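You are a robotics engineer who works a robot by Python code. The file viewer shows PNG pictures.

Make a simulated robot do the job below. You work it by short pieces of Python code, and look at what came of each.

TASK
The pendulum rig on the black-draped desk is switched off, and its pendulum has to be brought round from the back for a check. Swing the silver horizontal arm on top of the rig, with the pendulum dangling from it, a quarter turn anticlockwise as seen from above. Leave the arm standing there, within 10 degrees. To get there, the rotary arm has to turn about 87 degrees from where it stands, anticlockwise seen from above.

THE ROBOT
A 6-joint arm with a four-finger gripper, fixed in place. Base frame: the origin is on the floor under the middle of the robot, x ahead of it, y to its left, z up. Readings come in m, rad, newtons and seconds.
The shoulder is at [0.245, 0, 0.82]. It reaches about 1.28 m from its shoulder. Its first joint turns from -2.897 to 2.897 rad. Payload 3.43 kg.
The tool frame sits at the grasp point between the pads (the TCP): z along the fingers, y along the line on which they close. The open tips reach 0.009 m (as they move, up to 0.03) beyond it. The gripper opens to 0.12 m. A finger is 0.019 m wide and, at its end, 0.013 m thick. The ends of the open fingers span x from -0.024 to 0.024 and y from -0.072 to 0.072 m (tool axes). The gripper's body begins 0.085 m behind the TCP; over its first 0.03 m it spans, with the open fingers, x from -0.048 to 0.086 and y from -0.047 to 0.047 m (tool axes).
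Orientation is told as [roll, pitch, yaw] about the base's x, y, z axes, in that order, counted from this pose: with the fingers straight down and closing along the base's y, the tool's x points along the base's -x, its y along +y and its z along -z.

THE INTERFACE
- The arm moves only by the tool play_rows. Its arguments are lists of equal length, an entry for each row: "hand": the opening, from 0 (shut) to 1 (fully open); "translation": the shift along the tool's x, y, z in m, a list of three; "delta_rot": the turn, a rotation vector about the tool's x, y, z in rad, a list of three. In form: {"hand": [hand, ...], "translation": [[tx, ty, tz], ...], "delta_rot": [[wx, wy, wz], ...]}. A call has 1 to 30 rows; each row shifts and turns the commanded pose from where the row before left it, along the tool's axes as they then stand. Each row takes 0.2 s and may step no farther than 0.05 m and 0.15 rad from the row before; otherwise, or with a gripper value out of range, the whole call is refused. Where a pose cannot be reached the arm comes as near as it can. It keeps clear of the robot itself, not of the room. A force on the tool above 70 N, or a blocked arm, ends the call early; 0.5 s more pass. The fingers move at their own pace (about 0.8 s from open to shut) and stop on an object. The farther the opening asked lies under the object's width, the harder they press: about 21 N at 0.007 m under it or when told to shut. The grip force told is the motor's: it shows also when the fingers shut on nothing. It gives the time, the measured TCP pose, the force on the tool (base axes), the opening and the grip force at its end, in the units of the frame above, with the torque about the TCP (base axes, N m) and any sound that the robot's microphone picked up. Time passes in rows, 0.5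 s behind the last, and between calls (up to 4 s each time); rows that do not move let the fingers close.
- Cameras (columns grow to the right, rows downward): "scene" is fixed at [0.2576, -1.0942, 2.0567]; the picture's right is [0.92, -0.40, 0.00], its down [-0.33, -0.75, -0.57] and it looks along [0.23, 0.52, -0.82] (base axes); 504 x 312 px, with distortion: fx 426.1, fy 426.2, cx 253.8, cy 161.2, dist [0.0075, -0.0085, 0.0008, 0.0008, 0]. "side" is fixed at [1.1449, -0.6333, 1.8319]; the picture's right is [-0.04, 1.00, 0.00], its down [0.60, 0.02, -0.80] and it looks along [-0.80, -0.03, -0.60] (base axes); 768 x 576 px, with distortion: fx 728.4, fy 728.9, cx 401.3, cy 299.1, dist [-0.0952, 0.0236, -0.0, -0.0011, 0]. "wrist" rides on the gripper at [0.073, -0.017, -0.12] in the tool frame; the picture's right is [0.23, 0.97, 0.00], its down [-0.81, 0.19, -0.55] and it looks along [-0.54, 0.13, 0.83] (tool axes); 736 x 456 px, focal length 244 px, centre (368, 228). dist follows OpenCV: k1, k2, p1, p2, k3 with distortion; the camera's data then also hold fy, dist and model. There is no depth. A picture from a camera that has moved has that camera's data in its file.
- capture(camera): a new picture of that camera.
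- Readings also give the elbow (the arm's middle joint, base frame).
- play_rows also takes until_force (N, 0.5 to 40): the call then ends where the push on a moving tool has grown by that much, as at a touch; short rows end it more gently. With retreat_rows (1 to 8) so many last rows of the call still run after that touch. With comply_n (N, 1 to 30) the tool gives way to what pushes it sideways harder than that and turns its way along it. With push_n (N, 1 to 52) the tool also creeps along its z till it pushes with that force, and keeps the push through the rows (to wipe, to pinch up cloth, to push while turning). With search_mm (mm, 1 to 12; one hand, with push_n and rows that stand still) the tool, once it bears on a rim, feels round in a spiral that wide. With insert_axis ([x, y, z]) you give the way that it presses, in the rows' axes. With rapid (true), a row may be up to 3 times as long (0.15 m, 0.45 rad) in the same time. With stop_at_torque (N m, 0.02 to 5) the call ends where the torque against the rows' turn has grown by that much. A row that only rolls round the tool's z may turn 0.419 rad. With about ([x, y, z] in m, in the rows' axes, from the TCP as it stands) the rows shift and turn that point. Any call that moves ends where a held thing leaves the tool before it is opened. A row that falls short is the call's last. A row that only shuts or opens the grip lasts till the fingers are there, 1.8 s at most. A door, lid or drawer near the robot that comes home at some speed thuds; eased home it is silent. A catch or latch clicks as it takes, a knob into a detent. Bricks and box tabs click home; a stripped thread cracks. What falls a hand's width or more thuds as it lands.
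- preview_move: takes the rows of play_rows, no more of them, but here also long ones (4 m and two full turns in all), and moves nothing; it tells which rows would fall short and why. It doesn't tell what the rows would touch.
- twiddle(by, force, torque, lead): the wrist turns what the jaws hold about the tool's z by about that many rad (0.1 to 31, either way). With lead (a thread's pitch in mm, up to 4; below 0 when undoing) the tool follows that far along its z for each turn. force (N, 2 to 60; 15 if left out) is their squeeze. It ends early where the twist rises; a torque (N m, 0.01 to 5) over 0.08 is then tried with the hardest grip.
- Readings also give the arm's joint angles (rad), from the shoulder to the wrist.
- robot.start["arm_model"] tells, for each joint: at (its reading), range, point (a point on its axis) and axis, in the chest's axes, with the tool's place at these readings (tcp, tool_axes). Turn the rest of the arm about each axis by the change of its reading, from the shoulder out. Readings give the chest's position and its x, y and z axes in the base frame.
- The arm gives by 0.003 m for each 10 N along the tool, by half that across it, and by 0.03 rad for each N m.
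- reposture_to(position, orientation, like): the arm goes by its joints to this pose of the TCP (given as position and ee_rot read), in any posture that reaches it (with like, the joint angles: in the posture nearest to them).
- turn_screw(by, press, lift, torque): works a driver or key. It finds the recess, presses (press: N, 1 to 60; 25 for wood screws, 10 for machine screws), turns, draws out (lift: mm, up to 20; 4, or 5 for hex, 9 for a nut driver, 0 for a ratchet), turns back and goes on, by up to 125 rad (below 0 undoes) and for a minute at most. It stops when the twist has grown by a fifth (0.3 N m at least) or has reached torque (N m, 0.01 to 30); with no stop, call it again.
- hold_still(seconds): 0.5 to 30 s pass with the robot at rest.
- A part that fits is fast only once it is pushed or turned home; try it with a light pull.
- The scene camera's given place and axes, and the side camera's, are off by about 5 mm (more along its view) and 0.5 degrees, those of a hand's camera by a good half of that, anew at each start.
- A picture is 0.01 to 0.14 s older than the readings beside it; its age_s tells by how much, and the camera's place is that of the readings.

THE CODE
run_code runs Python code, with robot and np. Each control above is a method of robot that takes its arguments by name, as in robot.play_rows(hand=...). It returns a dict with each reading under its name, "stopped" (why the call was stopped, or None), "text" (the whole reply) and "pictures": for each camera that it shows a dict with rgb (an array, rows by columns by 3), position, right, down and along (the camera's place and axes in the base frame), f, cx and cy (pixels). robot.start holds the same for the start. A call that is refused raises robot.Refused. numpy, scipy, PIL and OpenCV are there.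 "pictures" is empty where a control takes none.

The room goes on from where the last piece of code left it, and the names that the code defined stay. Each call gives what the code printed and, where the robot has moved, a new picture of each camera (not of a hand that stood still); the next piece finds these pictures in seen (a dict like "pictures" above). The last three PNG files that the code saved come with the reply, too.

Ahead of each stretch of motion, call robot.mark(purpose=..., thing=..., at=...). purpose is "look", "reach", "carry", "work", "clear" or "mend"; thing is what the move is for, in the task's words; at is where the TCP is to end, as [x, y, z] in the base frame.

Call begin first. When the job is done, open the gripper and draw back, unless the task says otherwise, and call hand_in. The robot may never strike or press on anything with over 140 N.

Request:
begin()

```text
The code runs in /workdir/runs/start0.
t: 0.0
position: [0.2566, -0.3633, 1.4443]
ee_rot: [-0.002, 0.001, 0.001]
ft_force: [0.1, 0.0, -0.3]
moment: [-0.04, 0.01, -0.01]
width: 0.1198
gripper_force: 0.1
joint angles: [1.599, 0.059, 0.0, 0.559, 0.012, 1.569, -1.599]
elbow: [0.2416, -0.0297, 1.3155]
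chest position: [0.2561, -0.0005, 0.8169]
chest axes: [[0.9999, 0.0002, -0.0132], [-0.0002, 1.0, 0.0], [0.0132, 0.0, 0.9999]]
at 0 s; pictures: scene, wrist, side
```

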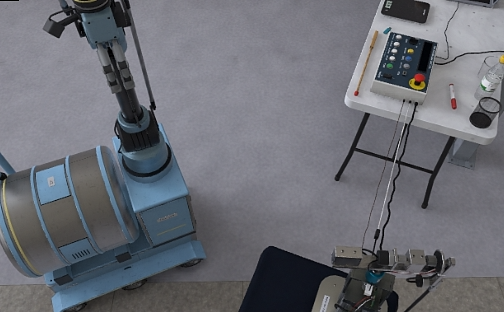

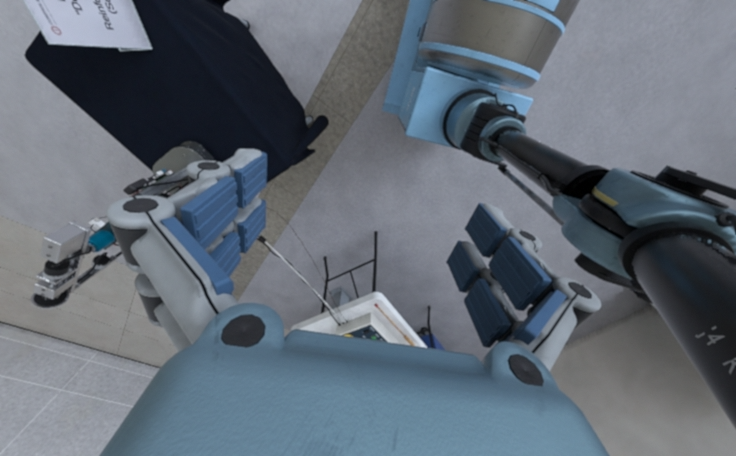

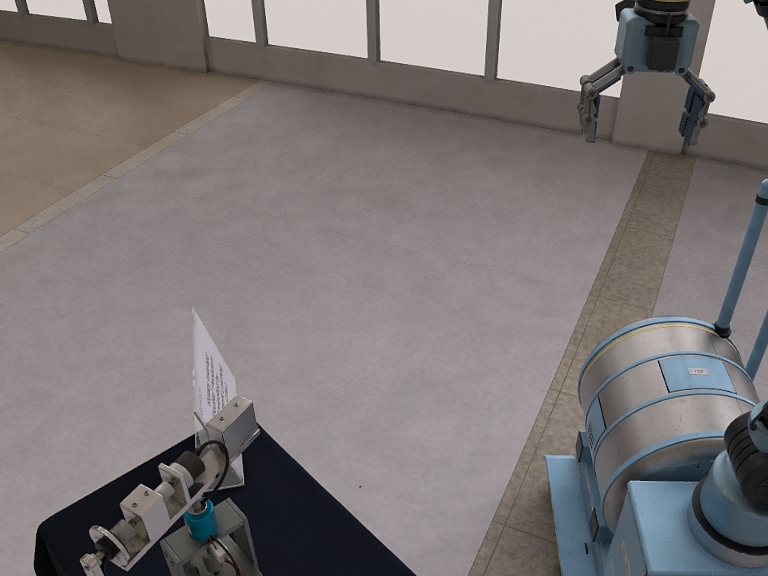

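```python
from PIL import Image
import cv2
print(robot.start.keys())
print(robot.start['arm_model'])
P=robot.start['pictures']
for k,v in P.items():
    print(k,{a:b for a,b in v.items() if a!='rgb'})
def crop(p,box,s,name):
    im=Image.fromarray(p['rgb']).crop(box); im=im.resize((im.width*s,im.height*s),Image.BICUBIC); im.save(name)
crop(P['side'],(60,370,300,576),5,'a.png')
crop(P['scene'],(300,222,480,312),7,'b.png')
crop(P['wrist'],(10,130,260,330),5,'c.png')
```

```text
dict_keys(['stopped', 'text', 't', 'position', 'ee_rot', 'ft_force', 'moment', 'width', 'gripper_force', 'joint angles', 'elbow', 'chest position', 'chest axes', 'pictures', 'arm_model'])
{'at': [1.59785, 0.05899, 0.0, 0.55781, 0.01222, 1.56905, -1.59802], 'range': [[-2.86234, 2.86234], [-0.90757, 1.46608], [0.0, 0.0], [0.48869, 2.9147], [-2.86234, 2.86234], [-2.00713, 2.00713], [-3.00197, 3.00197]], 'point': [[-0.0087, 0.0, -0.1566], [-0.0109, 0.0, 0.0034], [-0.0131, -0.0088, 0.1526], [-0.0182, -0.0293, 0.5007], [-0.0295, -0.2631, 0.8754], [-0.0322, -0.363, 0.8754], [-0.0306, -0.3632, 0.8104]], 'axis': [[0.0132, 0.0, -0.9999], [0.0, 0.0, 0.0], [0.0, 0.0, 0.0], [0.0, 0.0, 0.0], [-0.0271, -0.9996, -0.0003], [0.9993, -0.0271, 0.0253], [0.0253, -0.0021, -0.9997]], 'slides': [False, False, False, False, False, False, False], 'tcp': [-0.0261, -0.3636, 0.6324], 'tool_axes': [[-0.9997, -0.0001, -0.0253], [0.0, 1.0, -0.0021], [0.0253, -0.0021, -0.9997]]}
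scene {'position': array([ 0.2576, -1.0942,  2.0567]), 'right': array([ 0.9159, -0.4015,  0.    ]), 'down': array([-0.3302, -0.7534, -0.5687]), 'along': array([ 0.2283,  0.5208, -0.8226]), 'f': 426.1, 'cx': 253.8, 'cy': 161.2, 'fy': 426.2, 'dist': array([ 0.0075, -0.0085,  0.0008,  0.0008,  0.    ]), 'model': 'radial', 'age_s': 0.064}
wrist {'position': array([ 0.1841, -0.3806,  1.5648]), 'right': array([-0.2294,  0.9734, -0.0021]), 'down': array([0.8112, 0.1924, 0.5522]), 'along': array([ 0.5379,  0.1249, -0.8338]), 'f': 243.9, 'cx': 368.0, 'cy': 228.0, 'age_s': 0.022}
side {'position': array([ 1.1449, -0.6333,  1.8319]), 'right': array([-0.0384,  0.9993,  0.    ]), 'down': array([ 0.5983,  0.023 , -0.8009]), 'along': array([-0.8004, -0.0307, -0.5987]), 'f': 728.4, 'cx': 401.3, 'cy': 299.1, 'fy': 728.9, 'dist': array([-0.0952,  0.0236, -0.    , -0.0011,  0.    ]), 'model': 'radial', 'age_s': 0.097}
at 0 s; pictures: a.png, b.png, c.png
```

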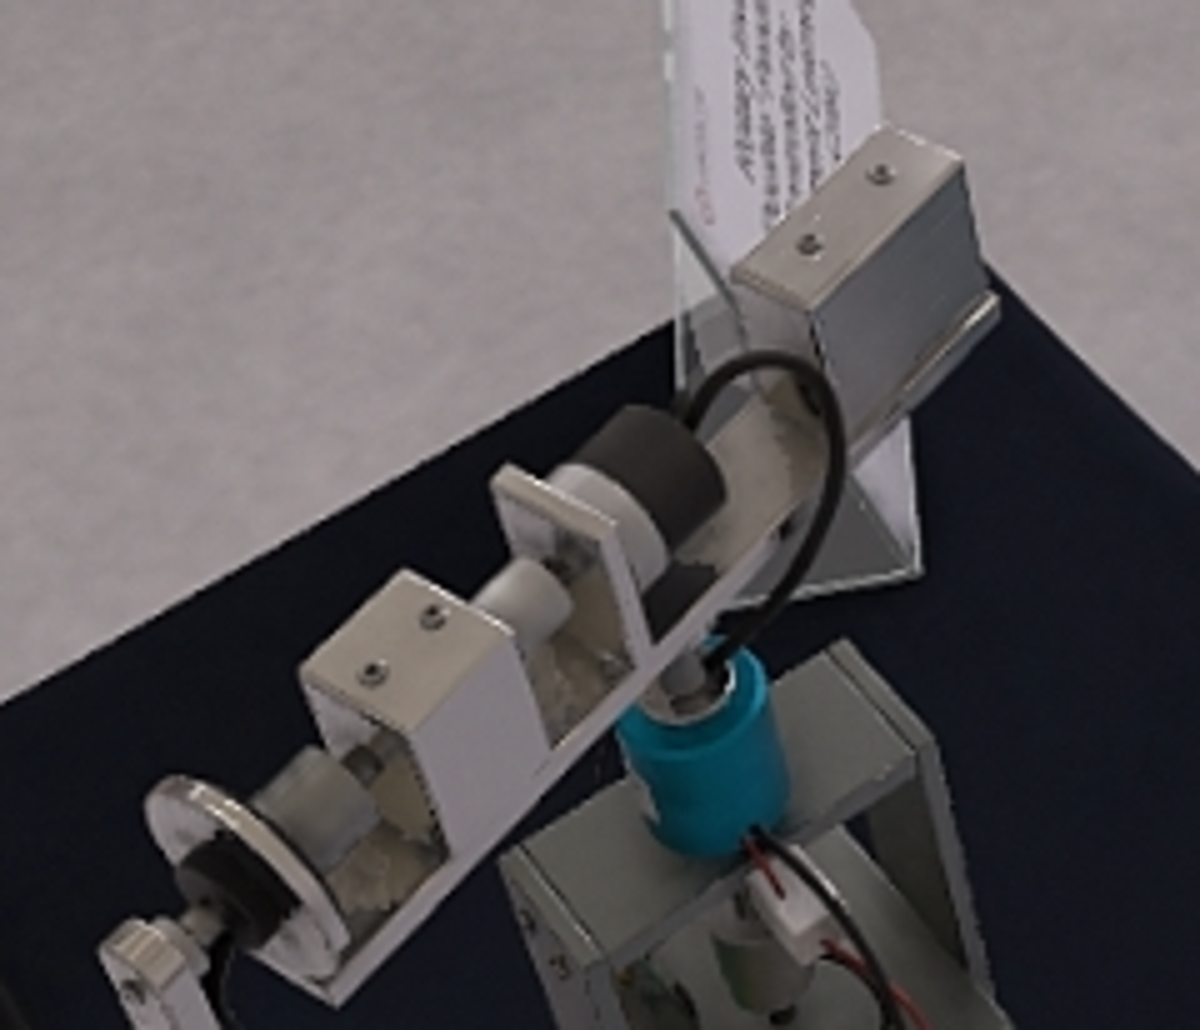

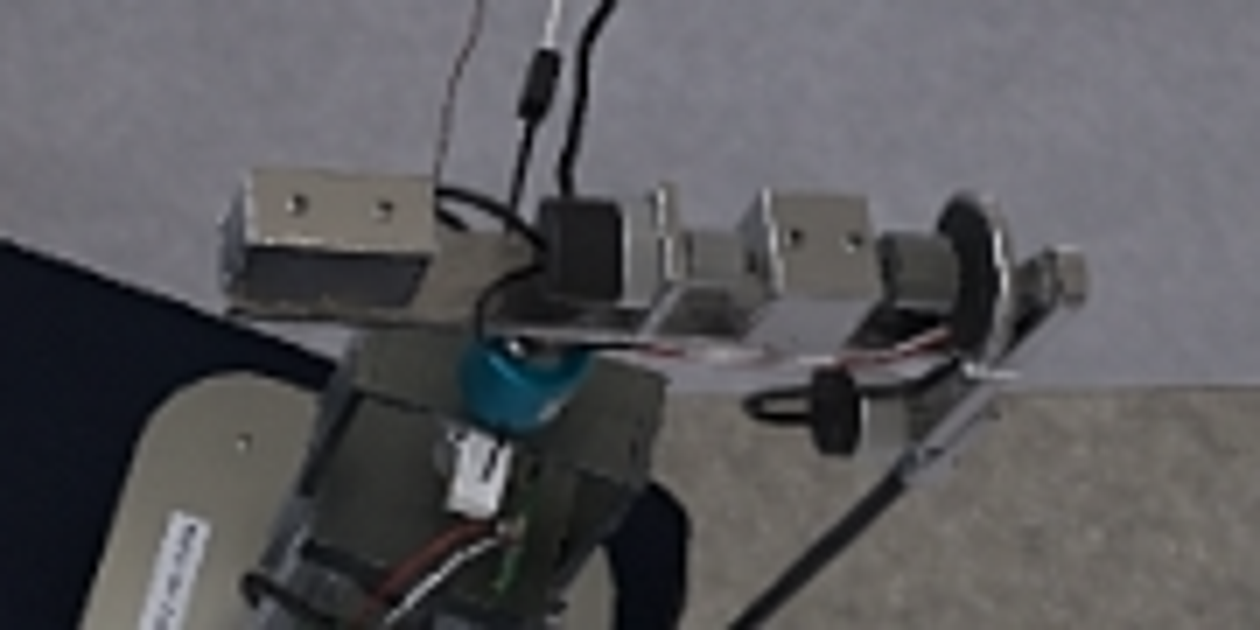

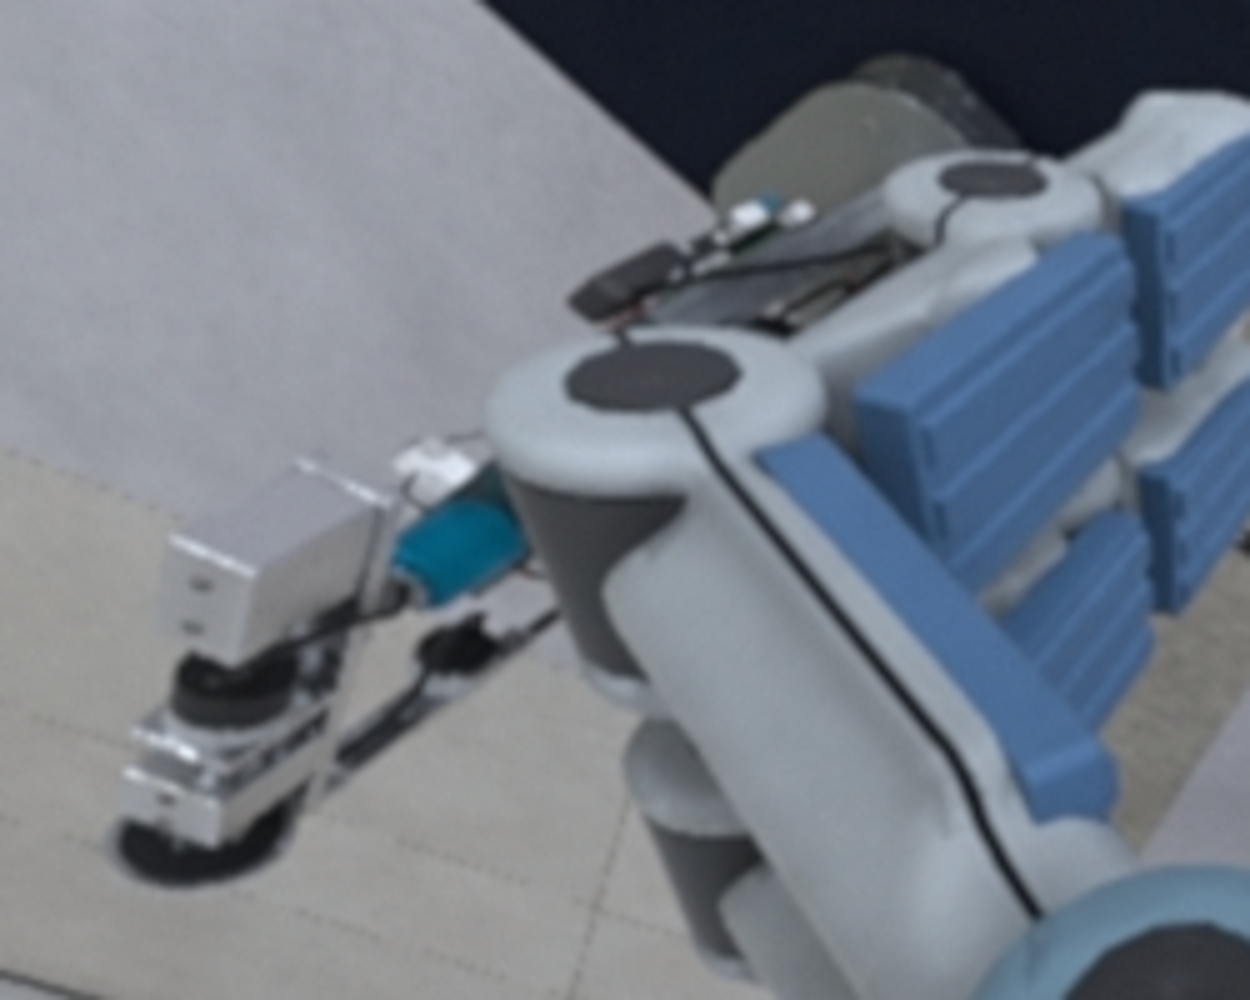

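```python
def KD(p):
    K=np.array([[p['f'],0,p['cx']],[0,p.get('fy',p['f']),p['cy']],[0,0,1.]]); D=np.array(p.get('dist',np.zeros(5)),float); return K,D
def Rc(p): return np.array([p['right'],p['down'],p['along']])
def ray(p,uv):
    K,D=KD(p); n=cv2.undistortPoints(np.array([[uv]],float),K,D)[0,0]
    d=Rc(p).T@np.array([n[0],n[1],1]); return np.array(p['position']),d/np.linalg.norm(d)
def proj(p,X):
    K,D=KD(p); X=np.atleast_2d(np.array(X,float)); Xc=(X-p['position'])@Rc(p).T
    return cv2.projectPoints(Xc,np.zeros(3),np.zeros(3),K,D)[0][:,0]
def tri(obs):
    A=np.zeros((3,3));b=np.zeros(3);rs=[ray(p,uv) for p,uv in obs]
    for o,d in rs:
        M=np.eye(3)-np.outer(d,d);A+=M;b+=M@o
    X=np.linalg.solve(A,b)
    return X,[round(float(np.linalg.norm(np.cross(X-o,d))),4) for o,d in rs]
def atz(p,uv,z):
    o,d=ray(p,uv); return o+d*(z-o[2])/d[2]
A_=lambda x,y:(P['side'],(60+(x+.5)/5-.5,370+(y+.5)/5-.5))
B_=lambda x,y:(P['scene'],(300+(x+.5)/7-.5,222+(y+.5)/7-.5))
C_=lambda x,y:(P['wrist'],(10+(x+.5)/5-.5,130+(y+.5)/5-.5))
np.set_printoptions(precision=4,suppress=True)
pts={'cw s1':[A_(880,175),B_(297,205),C_(200,583)],
'cw s2':[A_(809,245),B_(384,211),C_(192,627)],
'bb s1':[A_(433,617),B_(797,236),C_(167,800)],
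'bb s2':[A_(373,672),B_(853,240)],
'cw c1':[A_(886,126),B_(247,245),C_(173,540)],
'cw c2':[A_(962,160),B_(252,172),C_(252,572)],
'cw c3':[A_(811,312),B_(437,180),C_(236,662)],
'cw c4':[A_(731,272),B_(432,255),C_(160,632)],
'bb c1':[A_(405,570),B_(778,293),C_(126,772)],
'bb c2':[A_(513,632),B_(768,192),C_(218,805)],
'bb c3':[A_(410,732),B_(866,196)],
'bb c4':[A_(300,667),B_(878,296)],
'hub':[A_(682,682),B_(522,345),C_(400,585)],
'pend top':[A_(140,945),B_(1072,275)],
}
for k,o in pts.items():
    print(k,*tri(o), '| 2cam',*tri(o[:2]))
```

```text
cw s1 [ 0.5586 -0.8494  1.2365] [0.0029, 0.0025, 0.002] | 2cam [ 0.5598 -0.8485  1.2365] [0.0024, 0.0024]
cw s2 [ 0.5811 -0.861   1.2364] [0.0031, 0.0025, 0.002] | 2cam [ 0.5822 -0.8601  1.2361] [0.0025, 0.0025]
bb s1 [ 0.6868 -0.9155  1.2344] [0.0032, 0.0027, 0.0026] | 2cam [ 0.6883 -0.9143  1.2345] [0.0025, 0.0025]
bb s2 [ 0.7025 -0.922   1.2345] [0.0022, 0.0022] | 2cam [ 0.7025 -0.922   1.2345] [0.0022, 0.0022]
cw c1 [ 0.5409 -0.8525  1.2344] [0.0033, 0.0027, 0.0011] | 2cam [ 0.5412 -0.8521  1.2335] [0.0029, 0.0029]
cw c2 [ 0.5519 -0.8332  1.2344] [0.0042, 0.0039, 0.002] | 2cam [ 0.5531 -0.8324  1.2346] [0.0039, 0.0039]
cw c3 [ 0.6    -0.8575  1.2341] [0.0041, 0.0039, 0.0024] | 2cam [ 0.6016 -0.8565  1.2346] [0.0037, 0.0037]
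cw c4 [ 0.5884 -0.8772  1.2341] [0.0027, 0.0022, 0.0011] | 2cam [ 0.5888 -0.8767  1.2335] [0.0024, 0.0024]
bb c1 [ 0.6737 -0.9263  1.2324] [0.0033, 0.0024, 0.0016] | 2cam [ 0.6744 -0.9256  1.2315] [0.0028, 0.0028]
bb c2 [ 0.688  -0.8997  1.2324] [0.0042, 0.0032, 0.0029] | 2cam [ 0.6896 -0.8983  1.232 ] [0.0033, 0.0033]
bb c3 [ 0.7152 -0.9114  1.2323] [0.0028, 0.0028] | 2cam [ 0.7152 -0.9114  1.2323] [0.0028, 0.0028]
bb c4 [ 0.7002 -0.9385  1.232 ] [0.002, 0.002] | 2cam [ 0.7002 -0.9385  1.232 ] [0.002, 0.002]
hub [ 0.6358 -0.8911  1.1483] [0.0024, 0.0025, 0.0021] | 2cam [ 0.6348 -0.8911  1.1453] [0.0017, 0.0017]
pend top [ 0.7605 -0.9534  1.2225] [0.0029, 0.0029] | 2cam [ 0.7605 -0.9534  1.2225] [0.0029, 0.0029]
at 0 s; pictures: none, as the robot has not moved
```

```python
def crop(p,box,s,name,g=1.0):
    a=(255*(p['rgb']/255.)**g).astype(np.uint8)
    im=Image.fromarray(a).crop(box); im=im.resize((im.width*s,im.height*s),Image.BICUBIC); im.save(name)
crop(P['scene'],(300,80,480,312),5,'a.png',0.7)
crop(P['wrist'],(220,170,420,350),6,'b.png',0.7)
crop(P['side'],(140,470,290,576),8,'c.png',0.7)
print(tri([(P['scene'],(377,234)),(P['wrist'],(262,238))]))
print(tri([(P['scene'],(410,103)),(P['wrist'],(342,322))]))
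# counterweight lower corners
for nm,uv,xy in [('c2 low',A_(988,292),(0.5525,-0.833)),('plate low',A_(998,315),(0.5535,-0.830)),('bb low',A_(553,750),(0.689,-0.899)),('bb low2',A_(452,860),(0.7152,-0.9114))]:
    o,d=ray(*uv); t=np.dot(np.array(xy)-o[:2],d[:2])/np.dot(d[:2],d[:2]); print(nm,o+t*d)
```

```text
(array([ 0.8979, -0.6884,  0.7046]), [0.0013, 0.0013])
(array([ 1.3252, -0.2575,  0.7528]), [0.0024, 0.0024])
c2 low [ 0.551  -0.8284  1.1905]
plate low [ 0.5524 -0.8265  1.184 ]
bb low [ 0.6871 -0.8957  1.191 ]
bb low2 [ 0.7142 -0.9098  1.1893]
at 0 s; pictures: a.png, b.png, c.png
```

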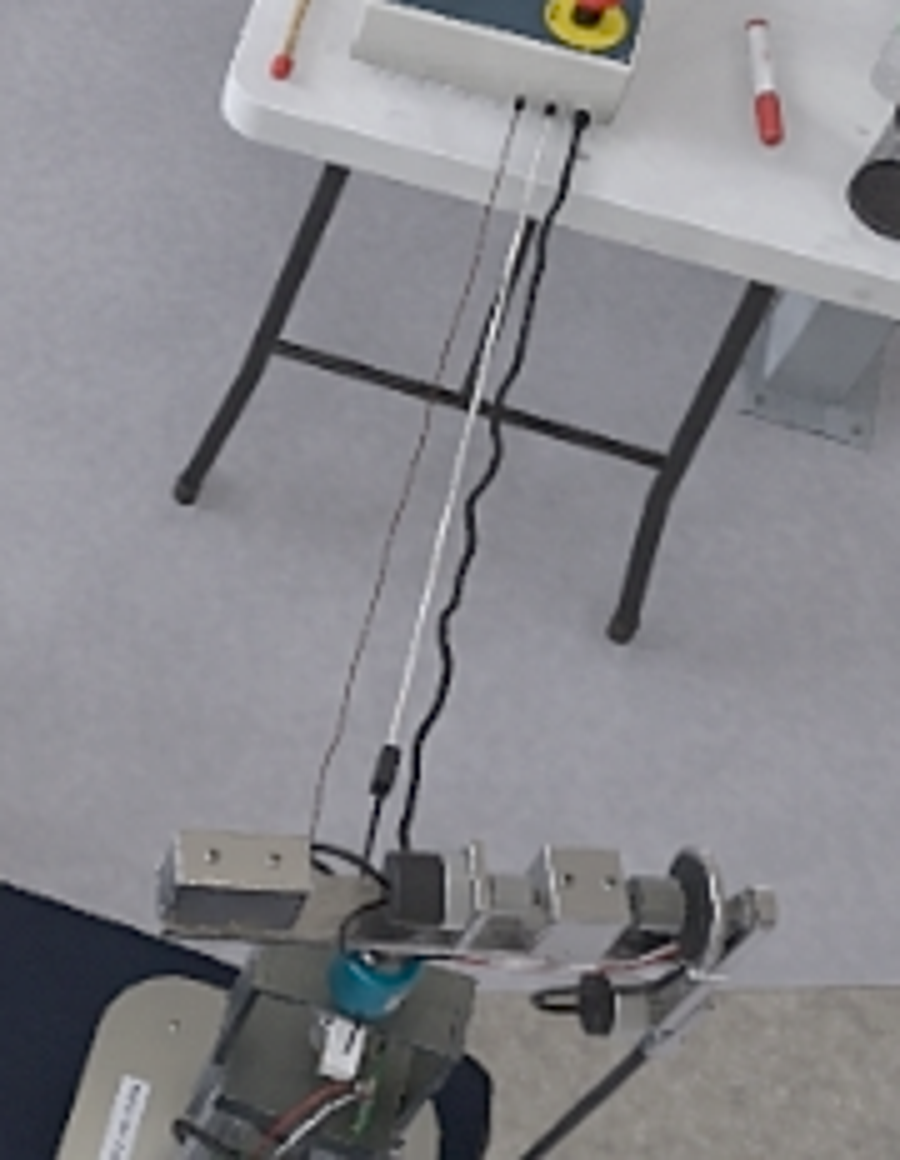

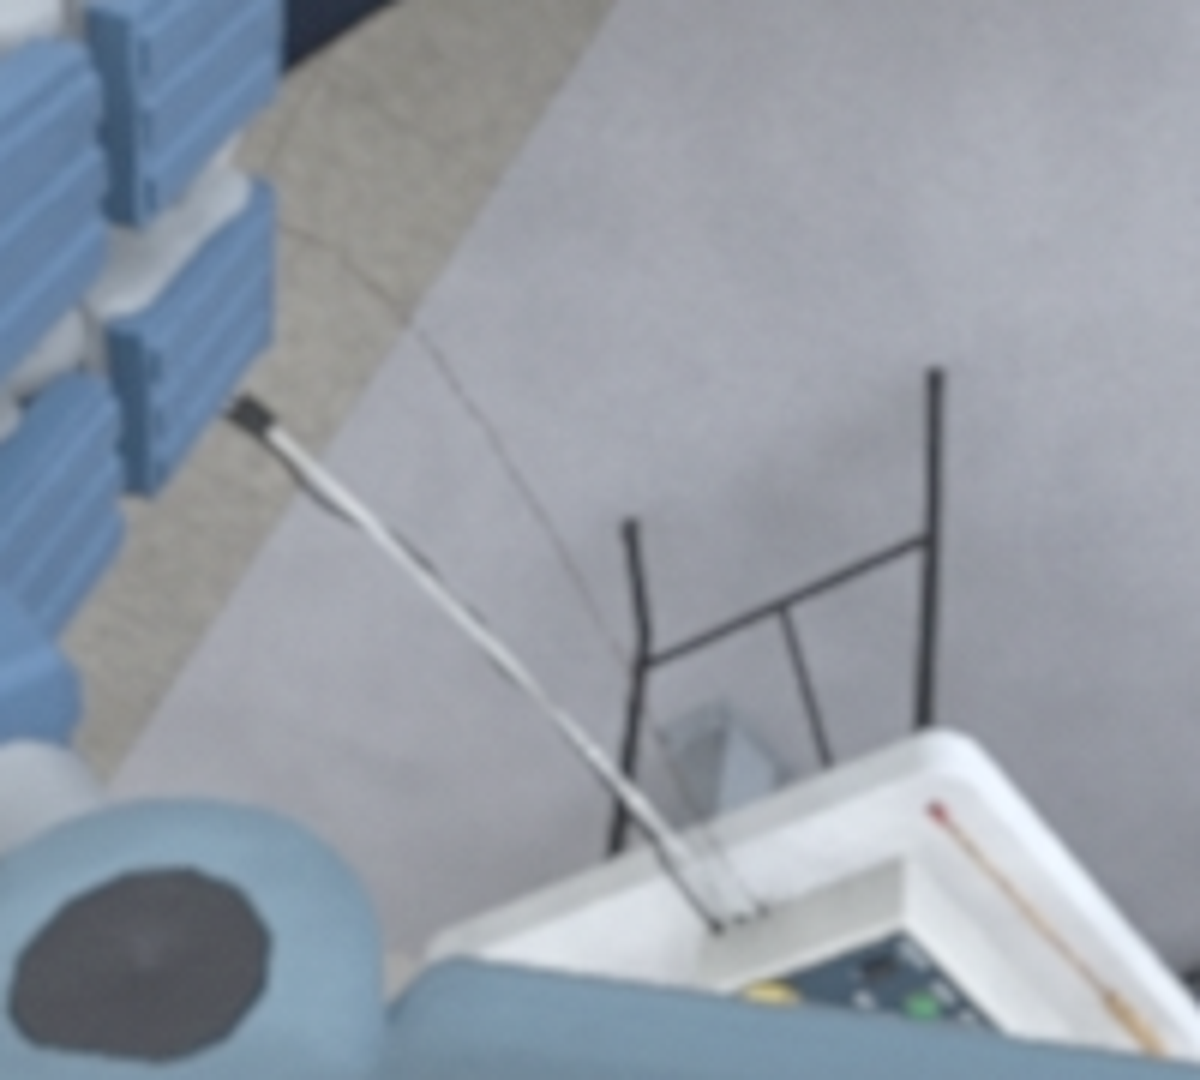

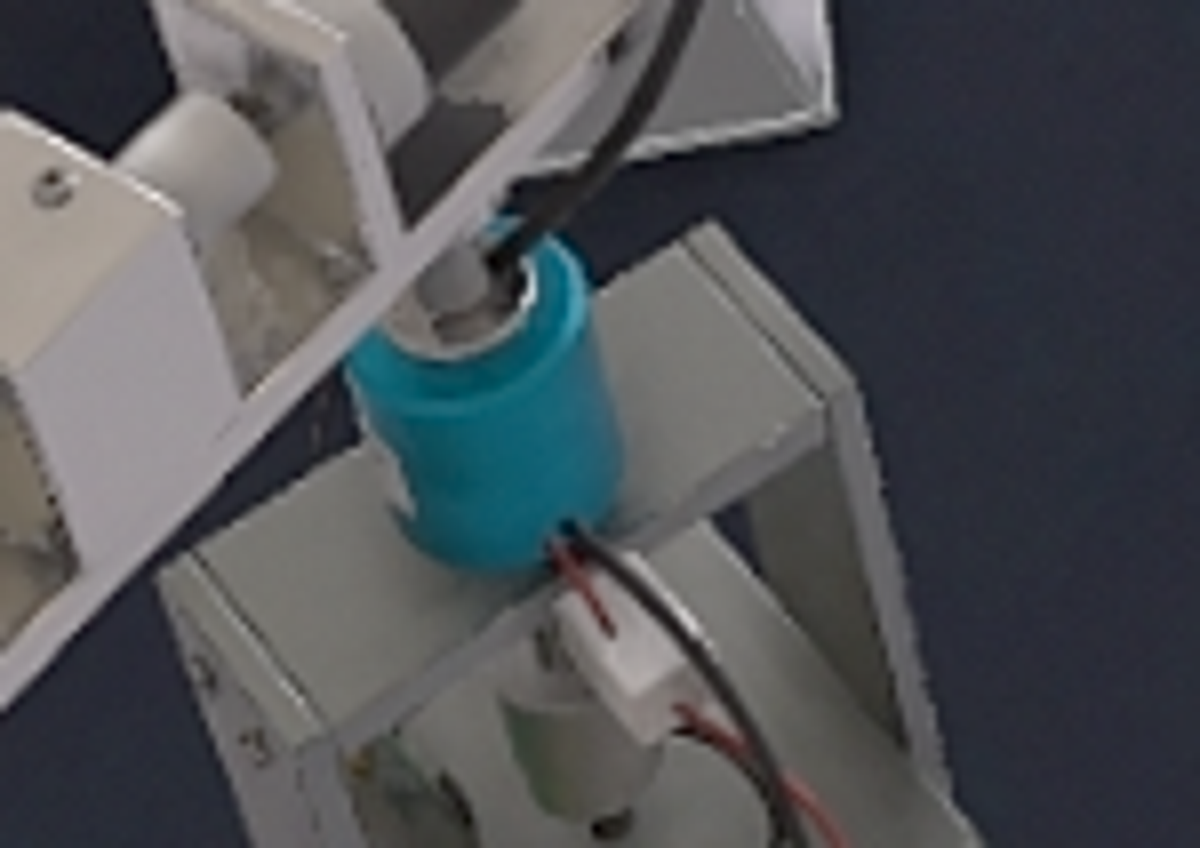

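```python
from scipy.spatial.transform import Rotation as Ro, Slerp
R0=np.diag([-1.,1,-1])
def pose(r): return np.array(r['position'],float), Ro.from_euler('xyz',r['ee_rot']).as_matrix()@R0
def Rtool(psi,th):
    psi,th=np.radians([psi,th])
    z=np.array([np.sin(th)*np.cos(psi),np.sin(th)*np.sin(psi),-np.cos(th)]); x=np.array([np.sin(psi),-np.cos(psi),0]); return np.c_[x,np.cross(z,x),z]
def rows(p,R,poses,hands):
    T=[];W=[]
    for q,Q in poses:
        T.append((R.T@(q-p)).tolist()); W.append(Ro.from_matrix(R.T@Q).as_rotvec().tolist()); p,R=q,Q
    return dict(hand=[float(h) for h in hands],translation=T,delta_rot=W)
u=lambda a:np.array([np.cos(np.radians(a)),np.sin(np.radians(a)),0])
HUB=np.array([0.636,-0.8895,0]); A0=-27.2; TIP=0.028
def push_pose(a,gap=0,r=0.082,z=1.219):
    psi=-118+(a-A0)/87*50
    R=Rtool(psi,60)
    c=HUB-r*u(a)+(0.012+gap)*u(a+90)+[0,0,z]
    return c-R@np.array([-0.024,-0.013,TIP]),R
p0,Rs=pose(robot.start)
p1,R1=push_pose(A0,0.035)
print(p1,R1)
N=20
s=np.arange(1,N+1)/N; s=s*s*(3-2*s)
sl=Slerp([0,1],Ro.from_matrix([Rs,R1]))
ctrl=p1+0.12*u(A0+90)+[0,0,0.03]
appr=[((1-t)**2*p0+2*t*(1-t)*ctrl+t*t*p1,sl(t).as_matrix()) for t in s]
# even out by arc length
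tt=np.linspace(0,1,400); B=np.array([(1-t)**2*p0+2*t*(1-t)*ctrl+t*t*p1 for t in tt]); L=np.r_[0,np.cumsum(np.linalg.norm(np.diff(B,axis=0),axis=1))]
appr=[(np.array([np.interp(t*L[-1],L,B[:,i]) for i in range(3)]),sl(t).as_matrix()) for t in s]
ra=rows(p0,Rs,appr,np.clip(1-np.arange(1,N+1)/8,0,1))
print(max(np.linalg.norm(ra['translation'],axis=1)),max(np.linalg.norm(ra['delta_rot'],axis=1)))
arc=[push_pose(a) for a in np.linspace(A0,A0+90,10)]
print(robot.preview_move(**rows(p0,Rs,appr+arc,[0]*30))['text'])
print([a[0] for a in arc])
print('sign base',atz(P['side'],(243,484),0.75), 'sign top', [atz(P['side'],(193,310),z) for z in (0.95,1.05)])
```

```text
[ 0.5778 -0.7718  1.2217] [[-0.8829  0.2347 -0.4066]
 [ 0.4695  0.4415 -0.7647]
 [ 0.     -0.866  -0.5   ]]
0.043803163942327646 0.08553583815520158
every row is in reach
[array([ 0.5618, -0.8029,  1.2217]), array([ 0.5506, -0.8162,  1.2217]), array([ 0.5419, -0.831 ,  1.2217]), array([ 0.5357, -0.8468,  1.2217]), array([ 0.5322, -0.8632,  1.2217]), array([ 0.5314, -0.8798,  1.2217]), array([ 0.5333, -0.896 ,  1.2217]), array([ 0.5377, -0.9114,  1.2217]), array([ 0.5445, -0.9257,  1.2217]), array([ 0.5535, -0.9385,  1.2217])]
sign base [ 0.2854 -0.9617  0.75  ] sign top [array([ 0.0182, -1.0926,  0.95  ]), array([ 0.1459, -1.0405,  1.05  ])]
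at 0 s; pictures: scene, wrist, side
```

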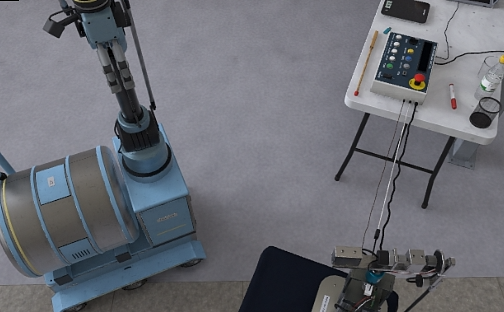

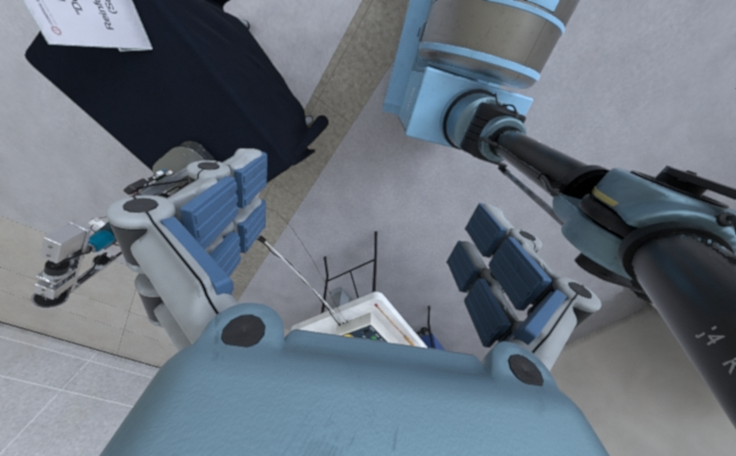

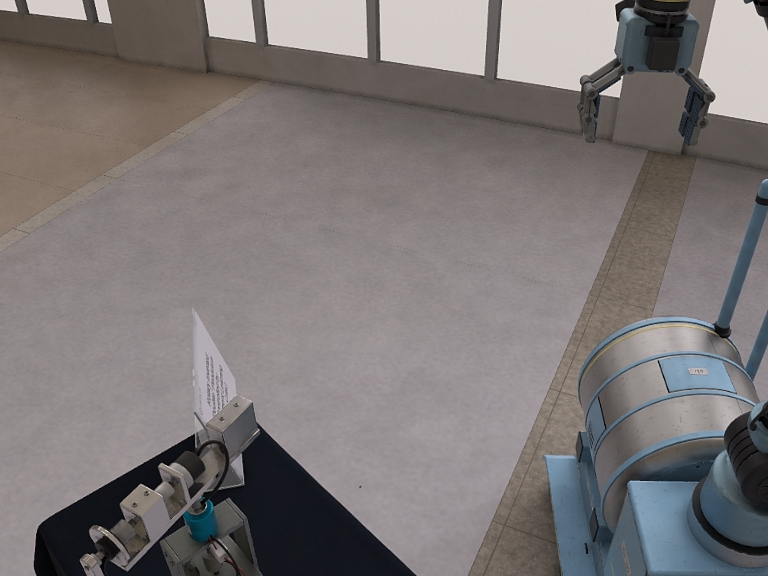

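```python
robot.mark(purpose="reach",thing="silver horizontal arm (counterweight end)",at=p1.tolist())
r=robot.play_rows(**ra); print(r['text'])
pc,Rcm=appr[-1]
print(pose(r)[0]-pc, Ro.from_matrix(Rcm.T@pose(r)[1]).as_rotvec())
```

```text
t: 5.2
position: [0.5773, -0.771, 1.2238]
ee_rot: [-1.043, 0.0, -0.486]
ft_force: [0.5, 0.7, -0.6]
moment: [-0.02, -0.02, 0.03]
width: 0.0
gripper_force: 17.4
joint angles: [0.956, 0.37, 0.0, 1.408, -0.984, 1.164, -0.243]
elbow: [0.3498, -0.1481, 1.2833]
joints allow a turn about the tool's z of: [3.142, -2.618]
chest position: [0.2562, -0.0005, 0.8168]
chest axes: [[0.9999, 0.0001, -0.0133], [-0.0001, 1.0, 0.0001], [0.0133, -0.0001, 0.9999]]
[-0.0005  0.0008  0.0021] [-0.0042 -0.0023 -0.0014]
at 5 s; pictures: scene, wrist, side
```

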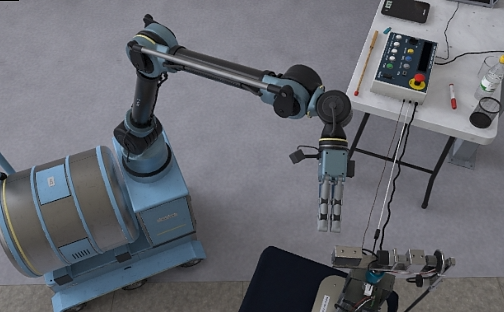

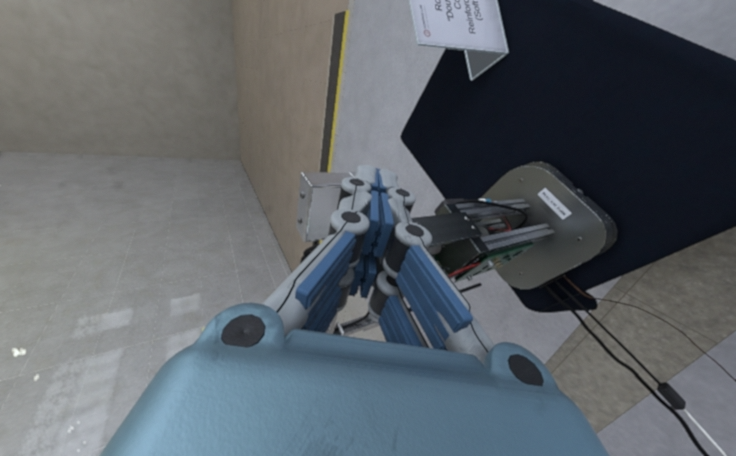

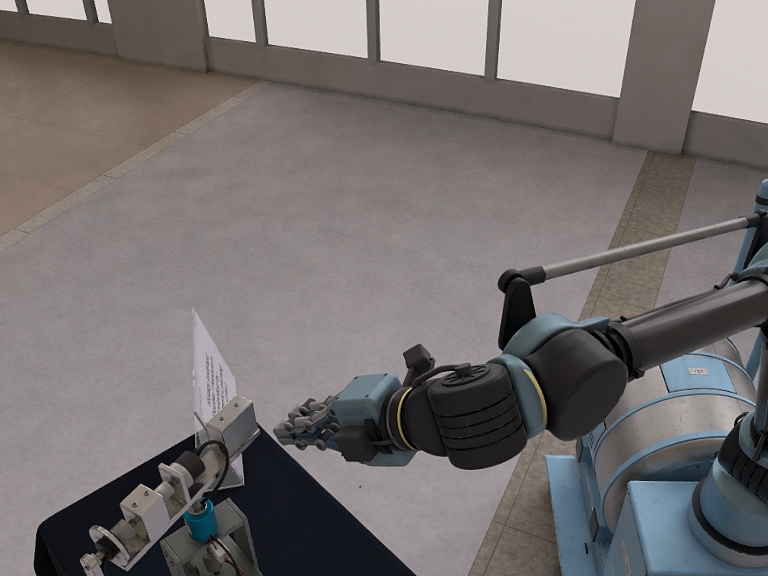

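```python
from PIL import ImageDraw
S1=dict(seen); pm,Rm=pose(r)
def over(p,box,s,name,X=(),g=0.8):
    a=(255*(p['rgb']/255.)**g).astype(np.uint8)
    im=Image.fromarray(a).crop(box); im=im.resize((im.width*s,im.height*s),Image.BICUBIC); d=ImageDraw.Draw(im)
    for XX,col in X:
        for q in proj(p,XX):
            x,y=(q[0]-box[0]+.5)*s-.5,(q[1]-box[1]+.5)*s-.5; d.ellipse([x-3,y-3,x+3,y+3],fill=col)
    im.save(name)
tips=np.array([pm+Rm@[x,y,TIP] for x in(-.024,.024) for y in(-.013,0,.013)])
cw=np.array([tri(pts[k])[0] for k in ['cw s1','cw s2','cw c1','cw c2','cw c3','cw c4']])
X=[(tips,'red'),(cw,'lime')]
over(S1['side'],(195,380,345,470),8,'a.png',X)
over(S1['scene'],(300,195,390,280),11,'b.png',X)
over(S1['wrist'],(280,150,430,290),7,'c.png',X)
```

```text
at 5 s; pictures: a.png, b.png, c.png
```

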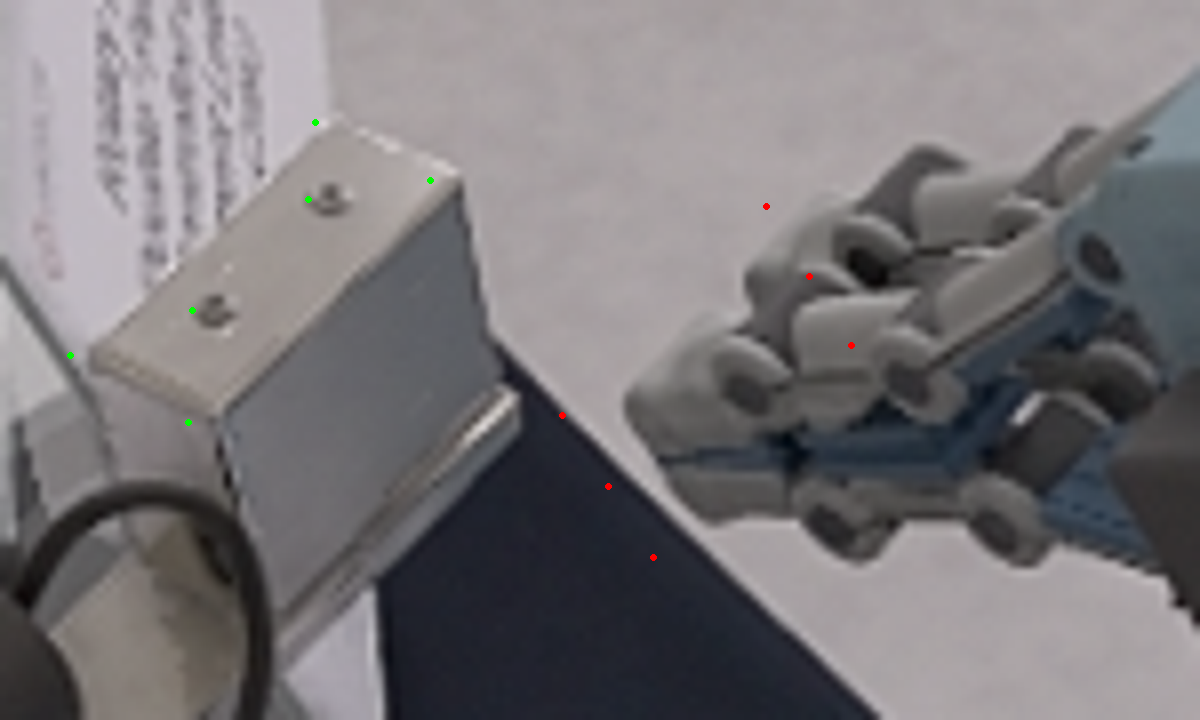

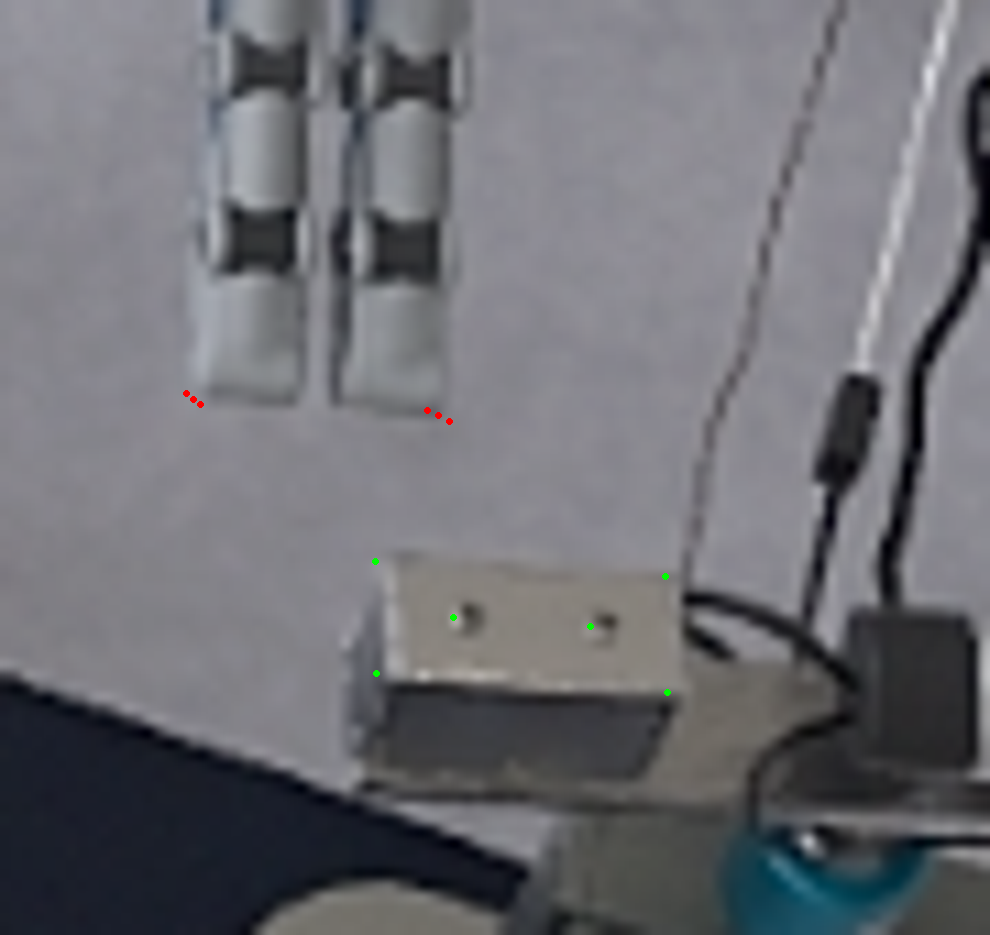

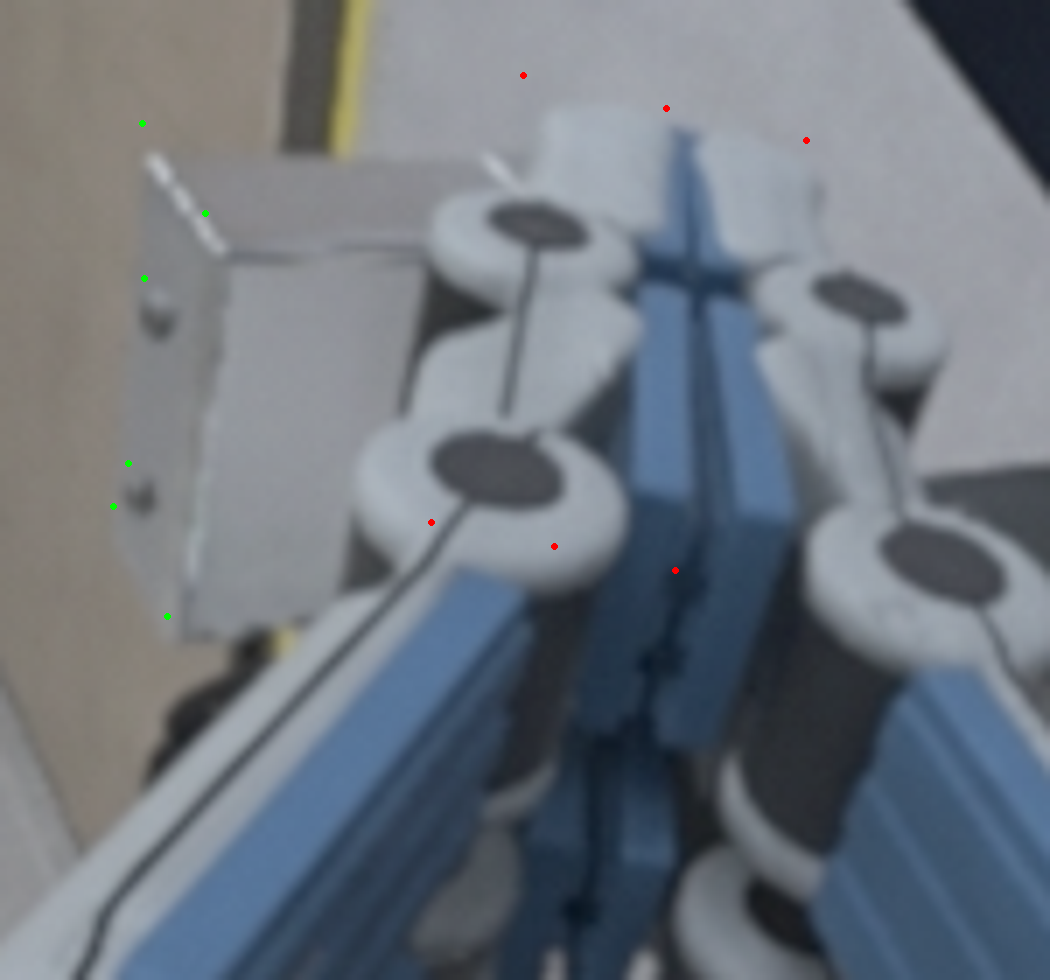

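```python
print('tip seen',tri([(S1['side'],(195+655.5/8-.5,380+462.5/8-.5)),(S1['scene'],(300+440.5/11-.5,195+405.5/11-.5))]), pm+Rm@[-.024,0,.025])
TIP=0.025; HUB=np.array([0.638,-0.891,0])
pa,Ra=push_pose(A0,0,r=0.077,z=1.218)
g=np.cumsum([3,5,5,5,5,5,4,3.5,3]); g=g/g[-1]
seq=[(pc+(pa-pc)*t,Ra) for t in g]
da=np.array([1.8,2.0,2.3,2.6,2.9]+[3.0]*10+[2.7,2.3,1.8,1.3,0.8,0.3]); angs=A0+np.cumsum(da)
seq+=[push_pose(a,0,r=0.077,z=1.218) for a in angs]
rb=rows(pc,Rcm,seq,[0]*len(seq)); print(len(seq),angs[-1],np.linalg.norm(rb['translation'],axis=1))
robot.mark(purpose="work",thing="silver horizontal arm",at=seq[-1][0].tolist())
r=robot.play_rows(**rb,until_force=8); print(r['text'],r['stopped'])
pc,Rcm=seq[-1]
print(pose(r)[0]-pc, Ro.from_matrix(Rcm.T@pose(r)[1]).as_rotvec())
```

```text
tip seen (array([ 0.5864, -0.7997,  1.2125]), [0.0032, 0.0032]) [ 0.5884 -0.8013  1.2112]
30 23.59999999999999 [0.003  0.005  0.005  0.005  0.005  0.005  0.004  0.0035 0.003  0.003
 0.0033 0.0038 0.0043 0.0048 0.0049 0.0049 0.0049 0.0049 0.0048 0.0048
 0.0048 0.0048 0.0048 0.0048 0.0043 0.0036 0.0028 0.002  0.0013 0.0005]
t: 11.7
position: [0.5362, -0.8835, 1.2224]
ee_rot: [-1.053, 0.002, 0.021]
ft_force: [0.4, 0.5, -0.3]
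moment: [0.0, -0.04, -0.01]
width: 0.0
gripper_force: 17.3
joint angles: [1.19, 0.387, 0.0, 1.415, -0.546, 0.62, -0.916]
elbow: [0.3155, -0.1741, 1.2822]
joints allow a turn about the tool's z of: [3.84, -2.094]
chest position: [0.2562, -0.0005, 0.8169]
chest axes: [[0.9999, 0.0001, -0.0133], [-0.0001, 1.0, 0.0], [0.0133, 0.0, 0.9999]] None
[-0.0019 -0.0003  0.0032] [ 0.0058  0.0009 -0.0018]
at 12 s; pictures: scene, wrist, side
```

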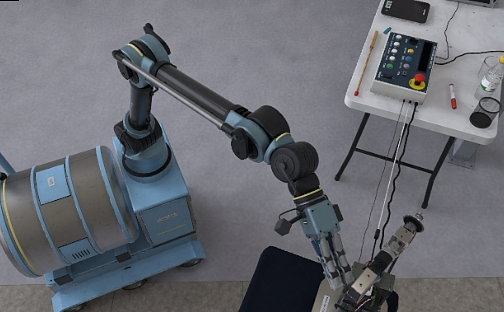

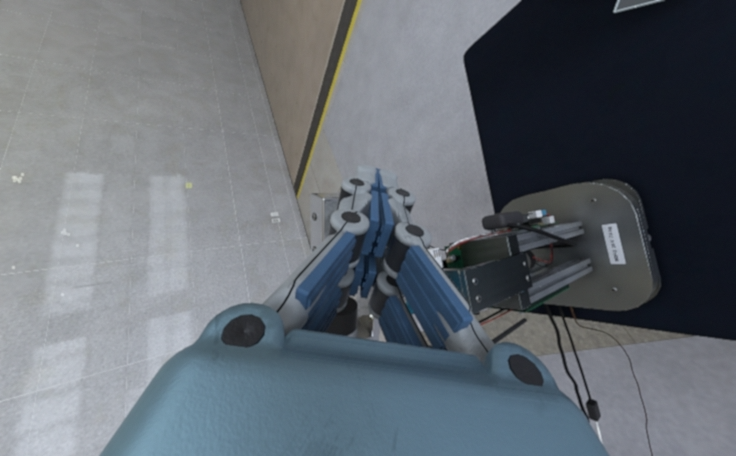

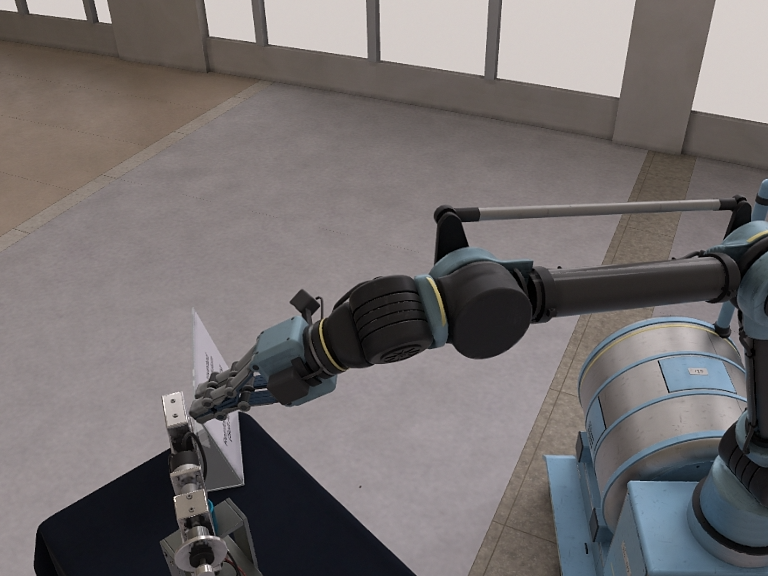

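```python
S2=dict(seen); pm,Rm=pose(r)
c=robot.capture(camera='side'); print(c['t']); sd=c['pictures']['side']
over(S2['side'],(130,375,270,576),5,'a.png')
over(sd,(130,375,270,576),5,'b.png')
over(S2['scene'],(310,200,440,312),8,'c.png')
```

```text
Traceback (most recent call last):
  File "code8", line 3, in <module>
    c=robot.capture(camera='side'); print(c['t']); sd=c['pictures']['side']
                                          ~^^^^^
KeyError: 't'
at 12 s; pictures: none, as the robot has not moved
```

```python
print(c.keys(),c['text']); sd=c['pictures']['side']
over(S2['side'],(130,375,270,576),5,'a.png')
over(sd,(130,375,270,576),5,'b.png')
over(S2['scene'],(310,200,440,312),8,'c.png')
```

```text
dict_keys(['stopped', 'text', 'taken', 'pictures']) taken
at 12 s; pictures: a.png, b.png, c.png
```

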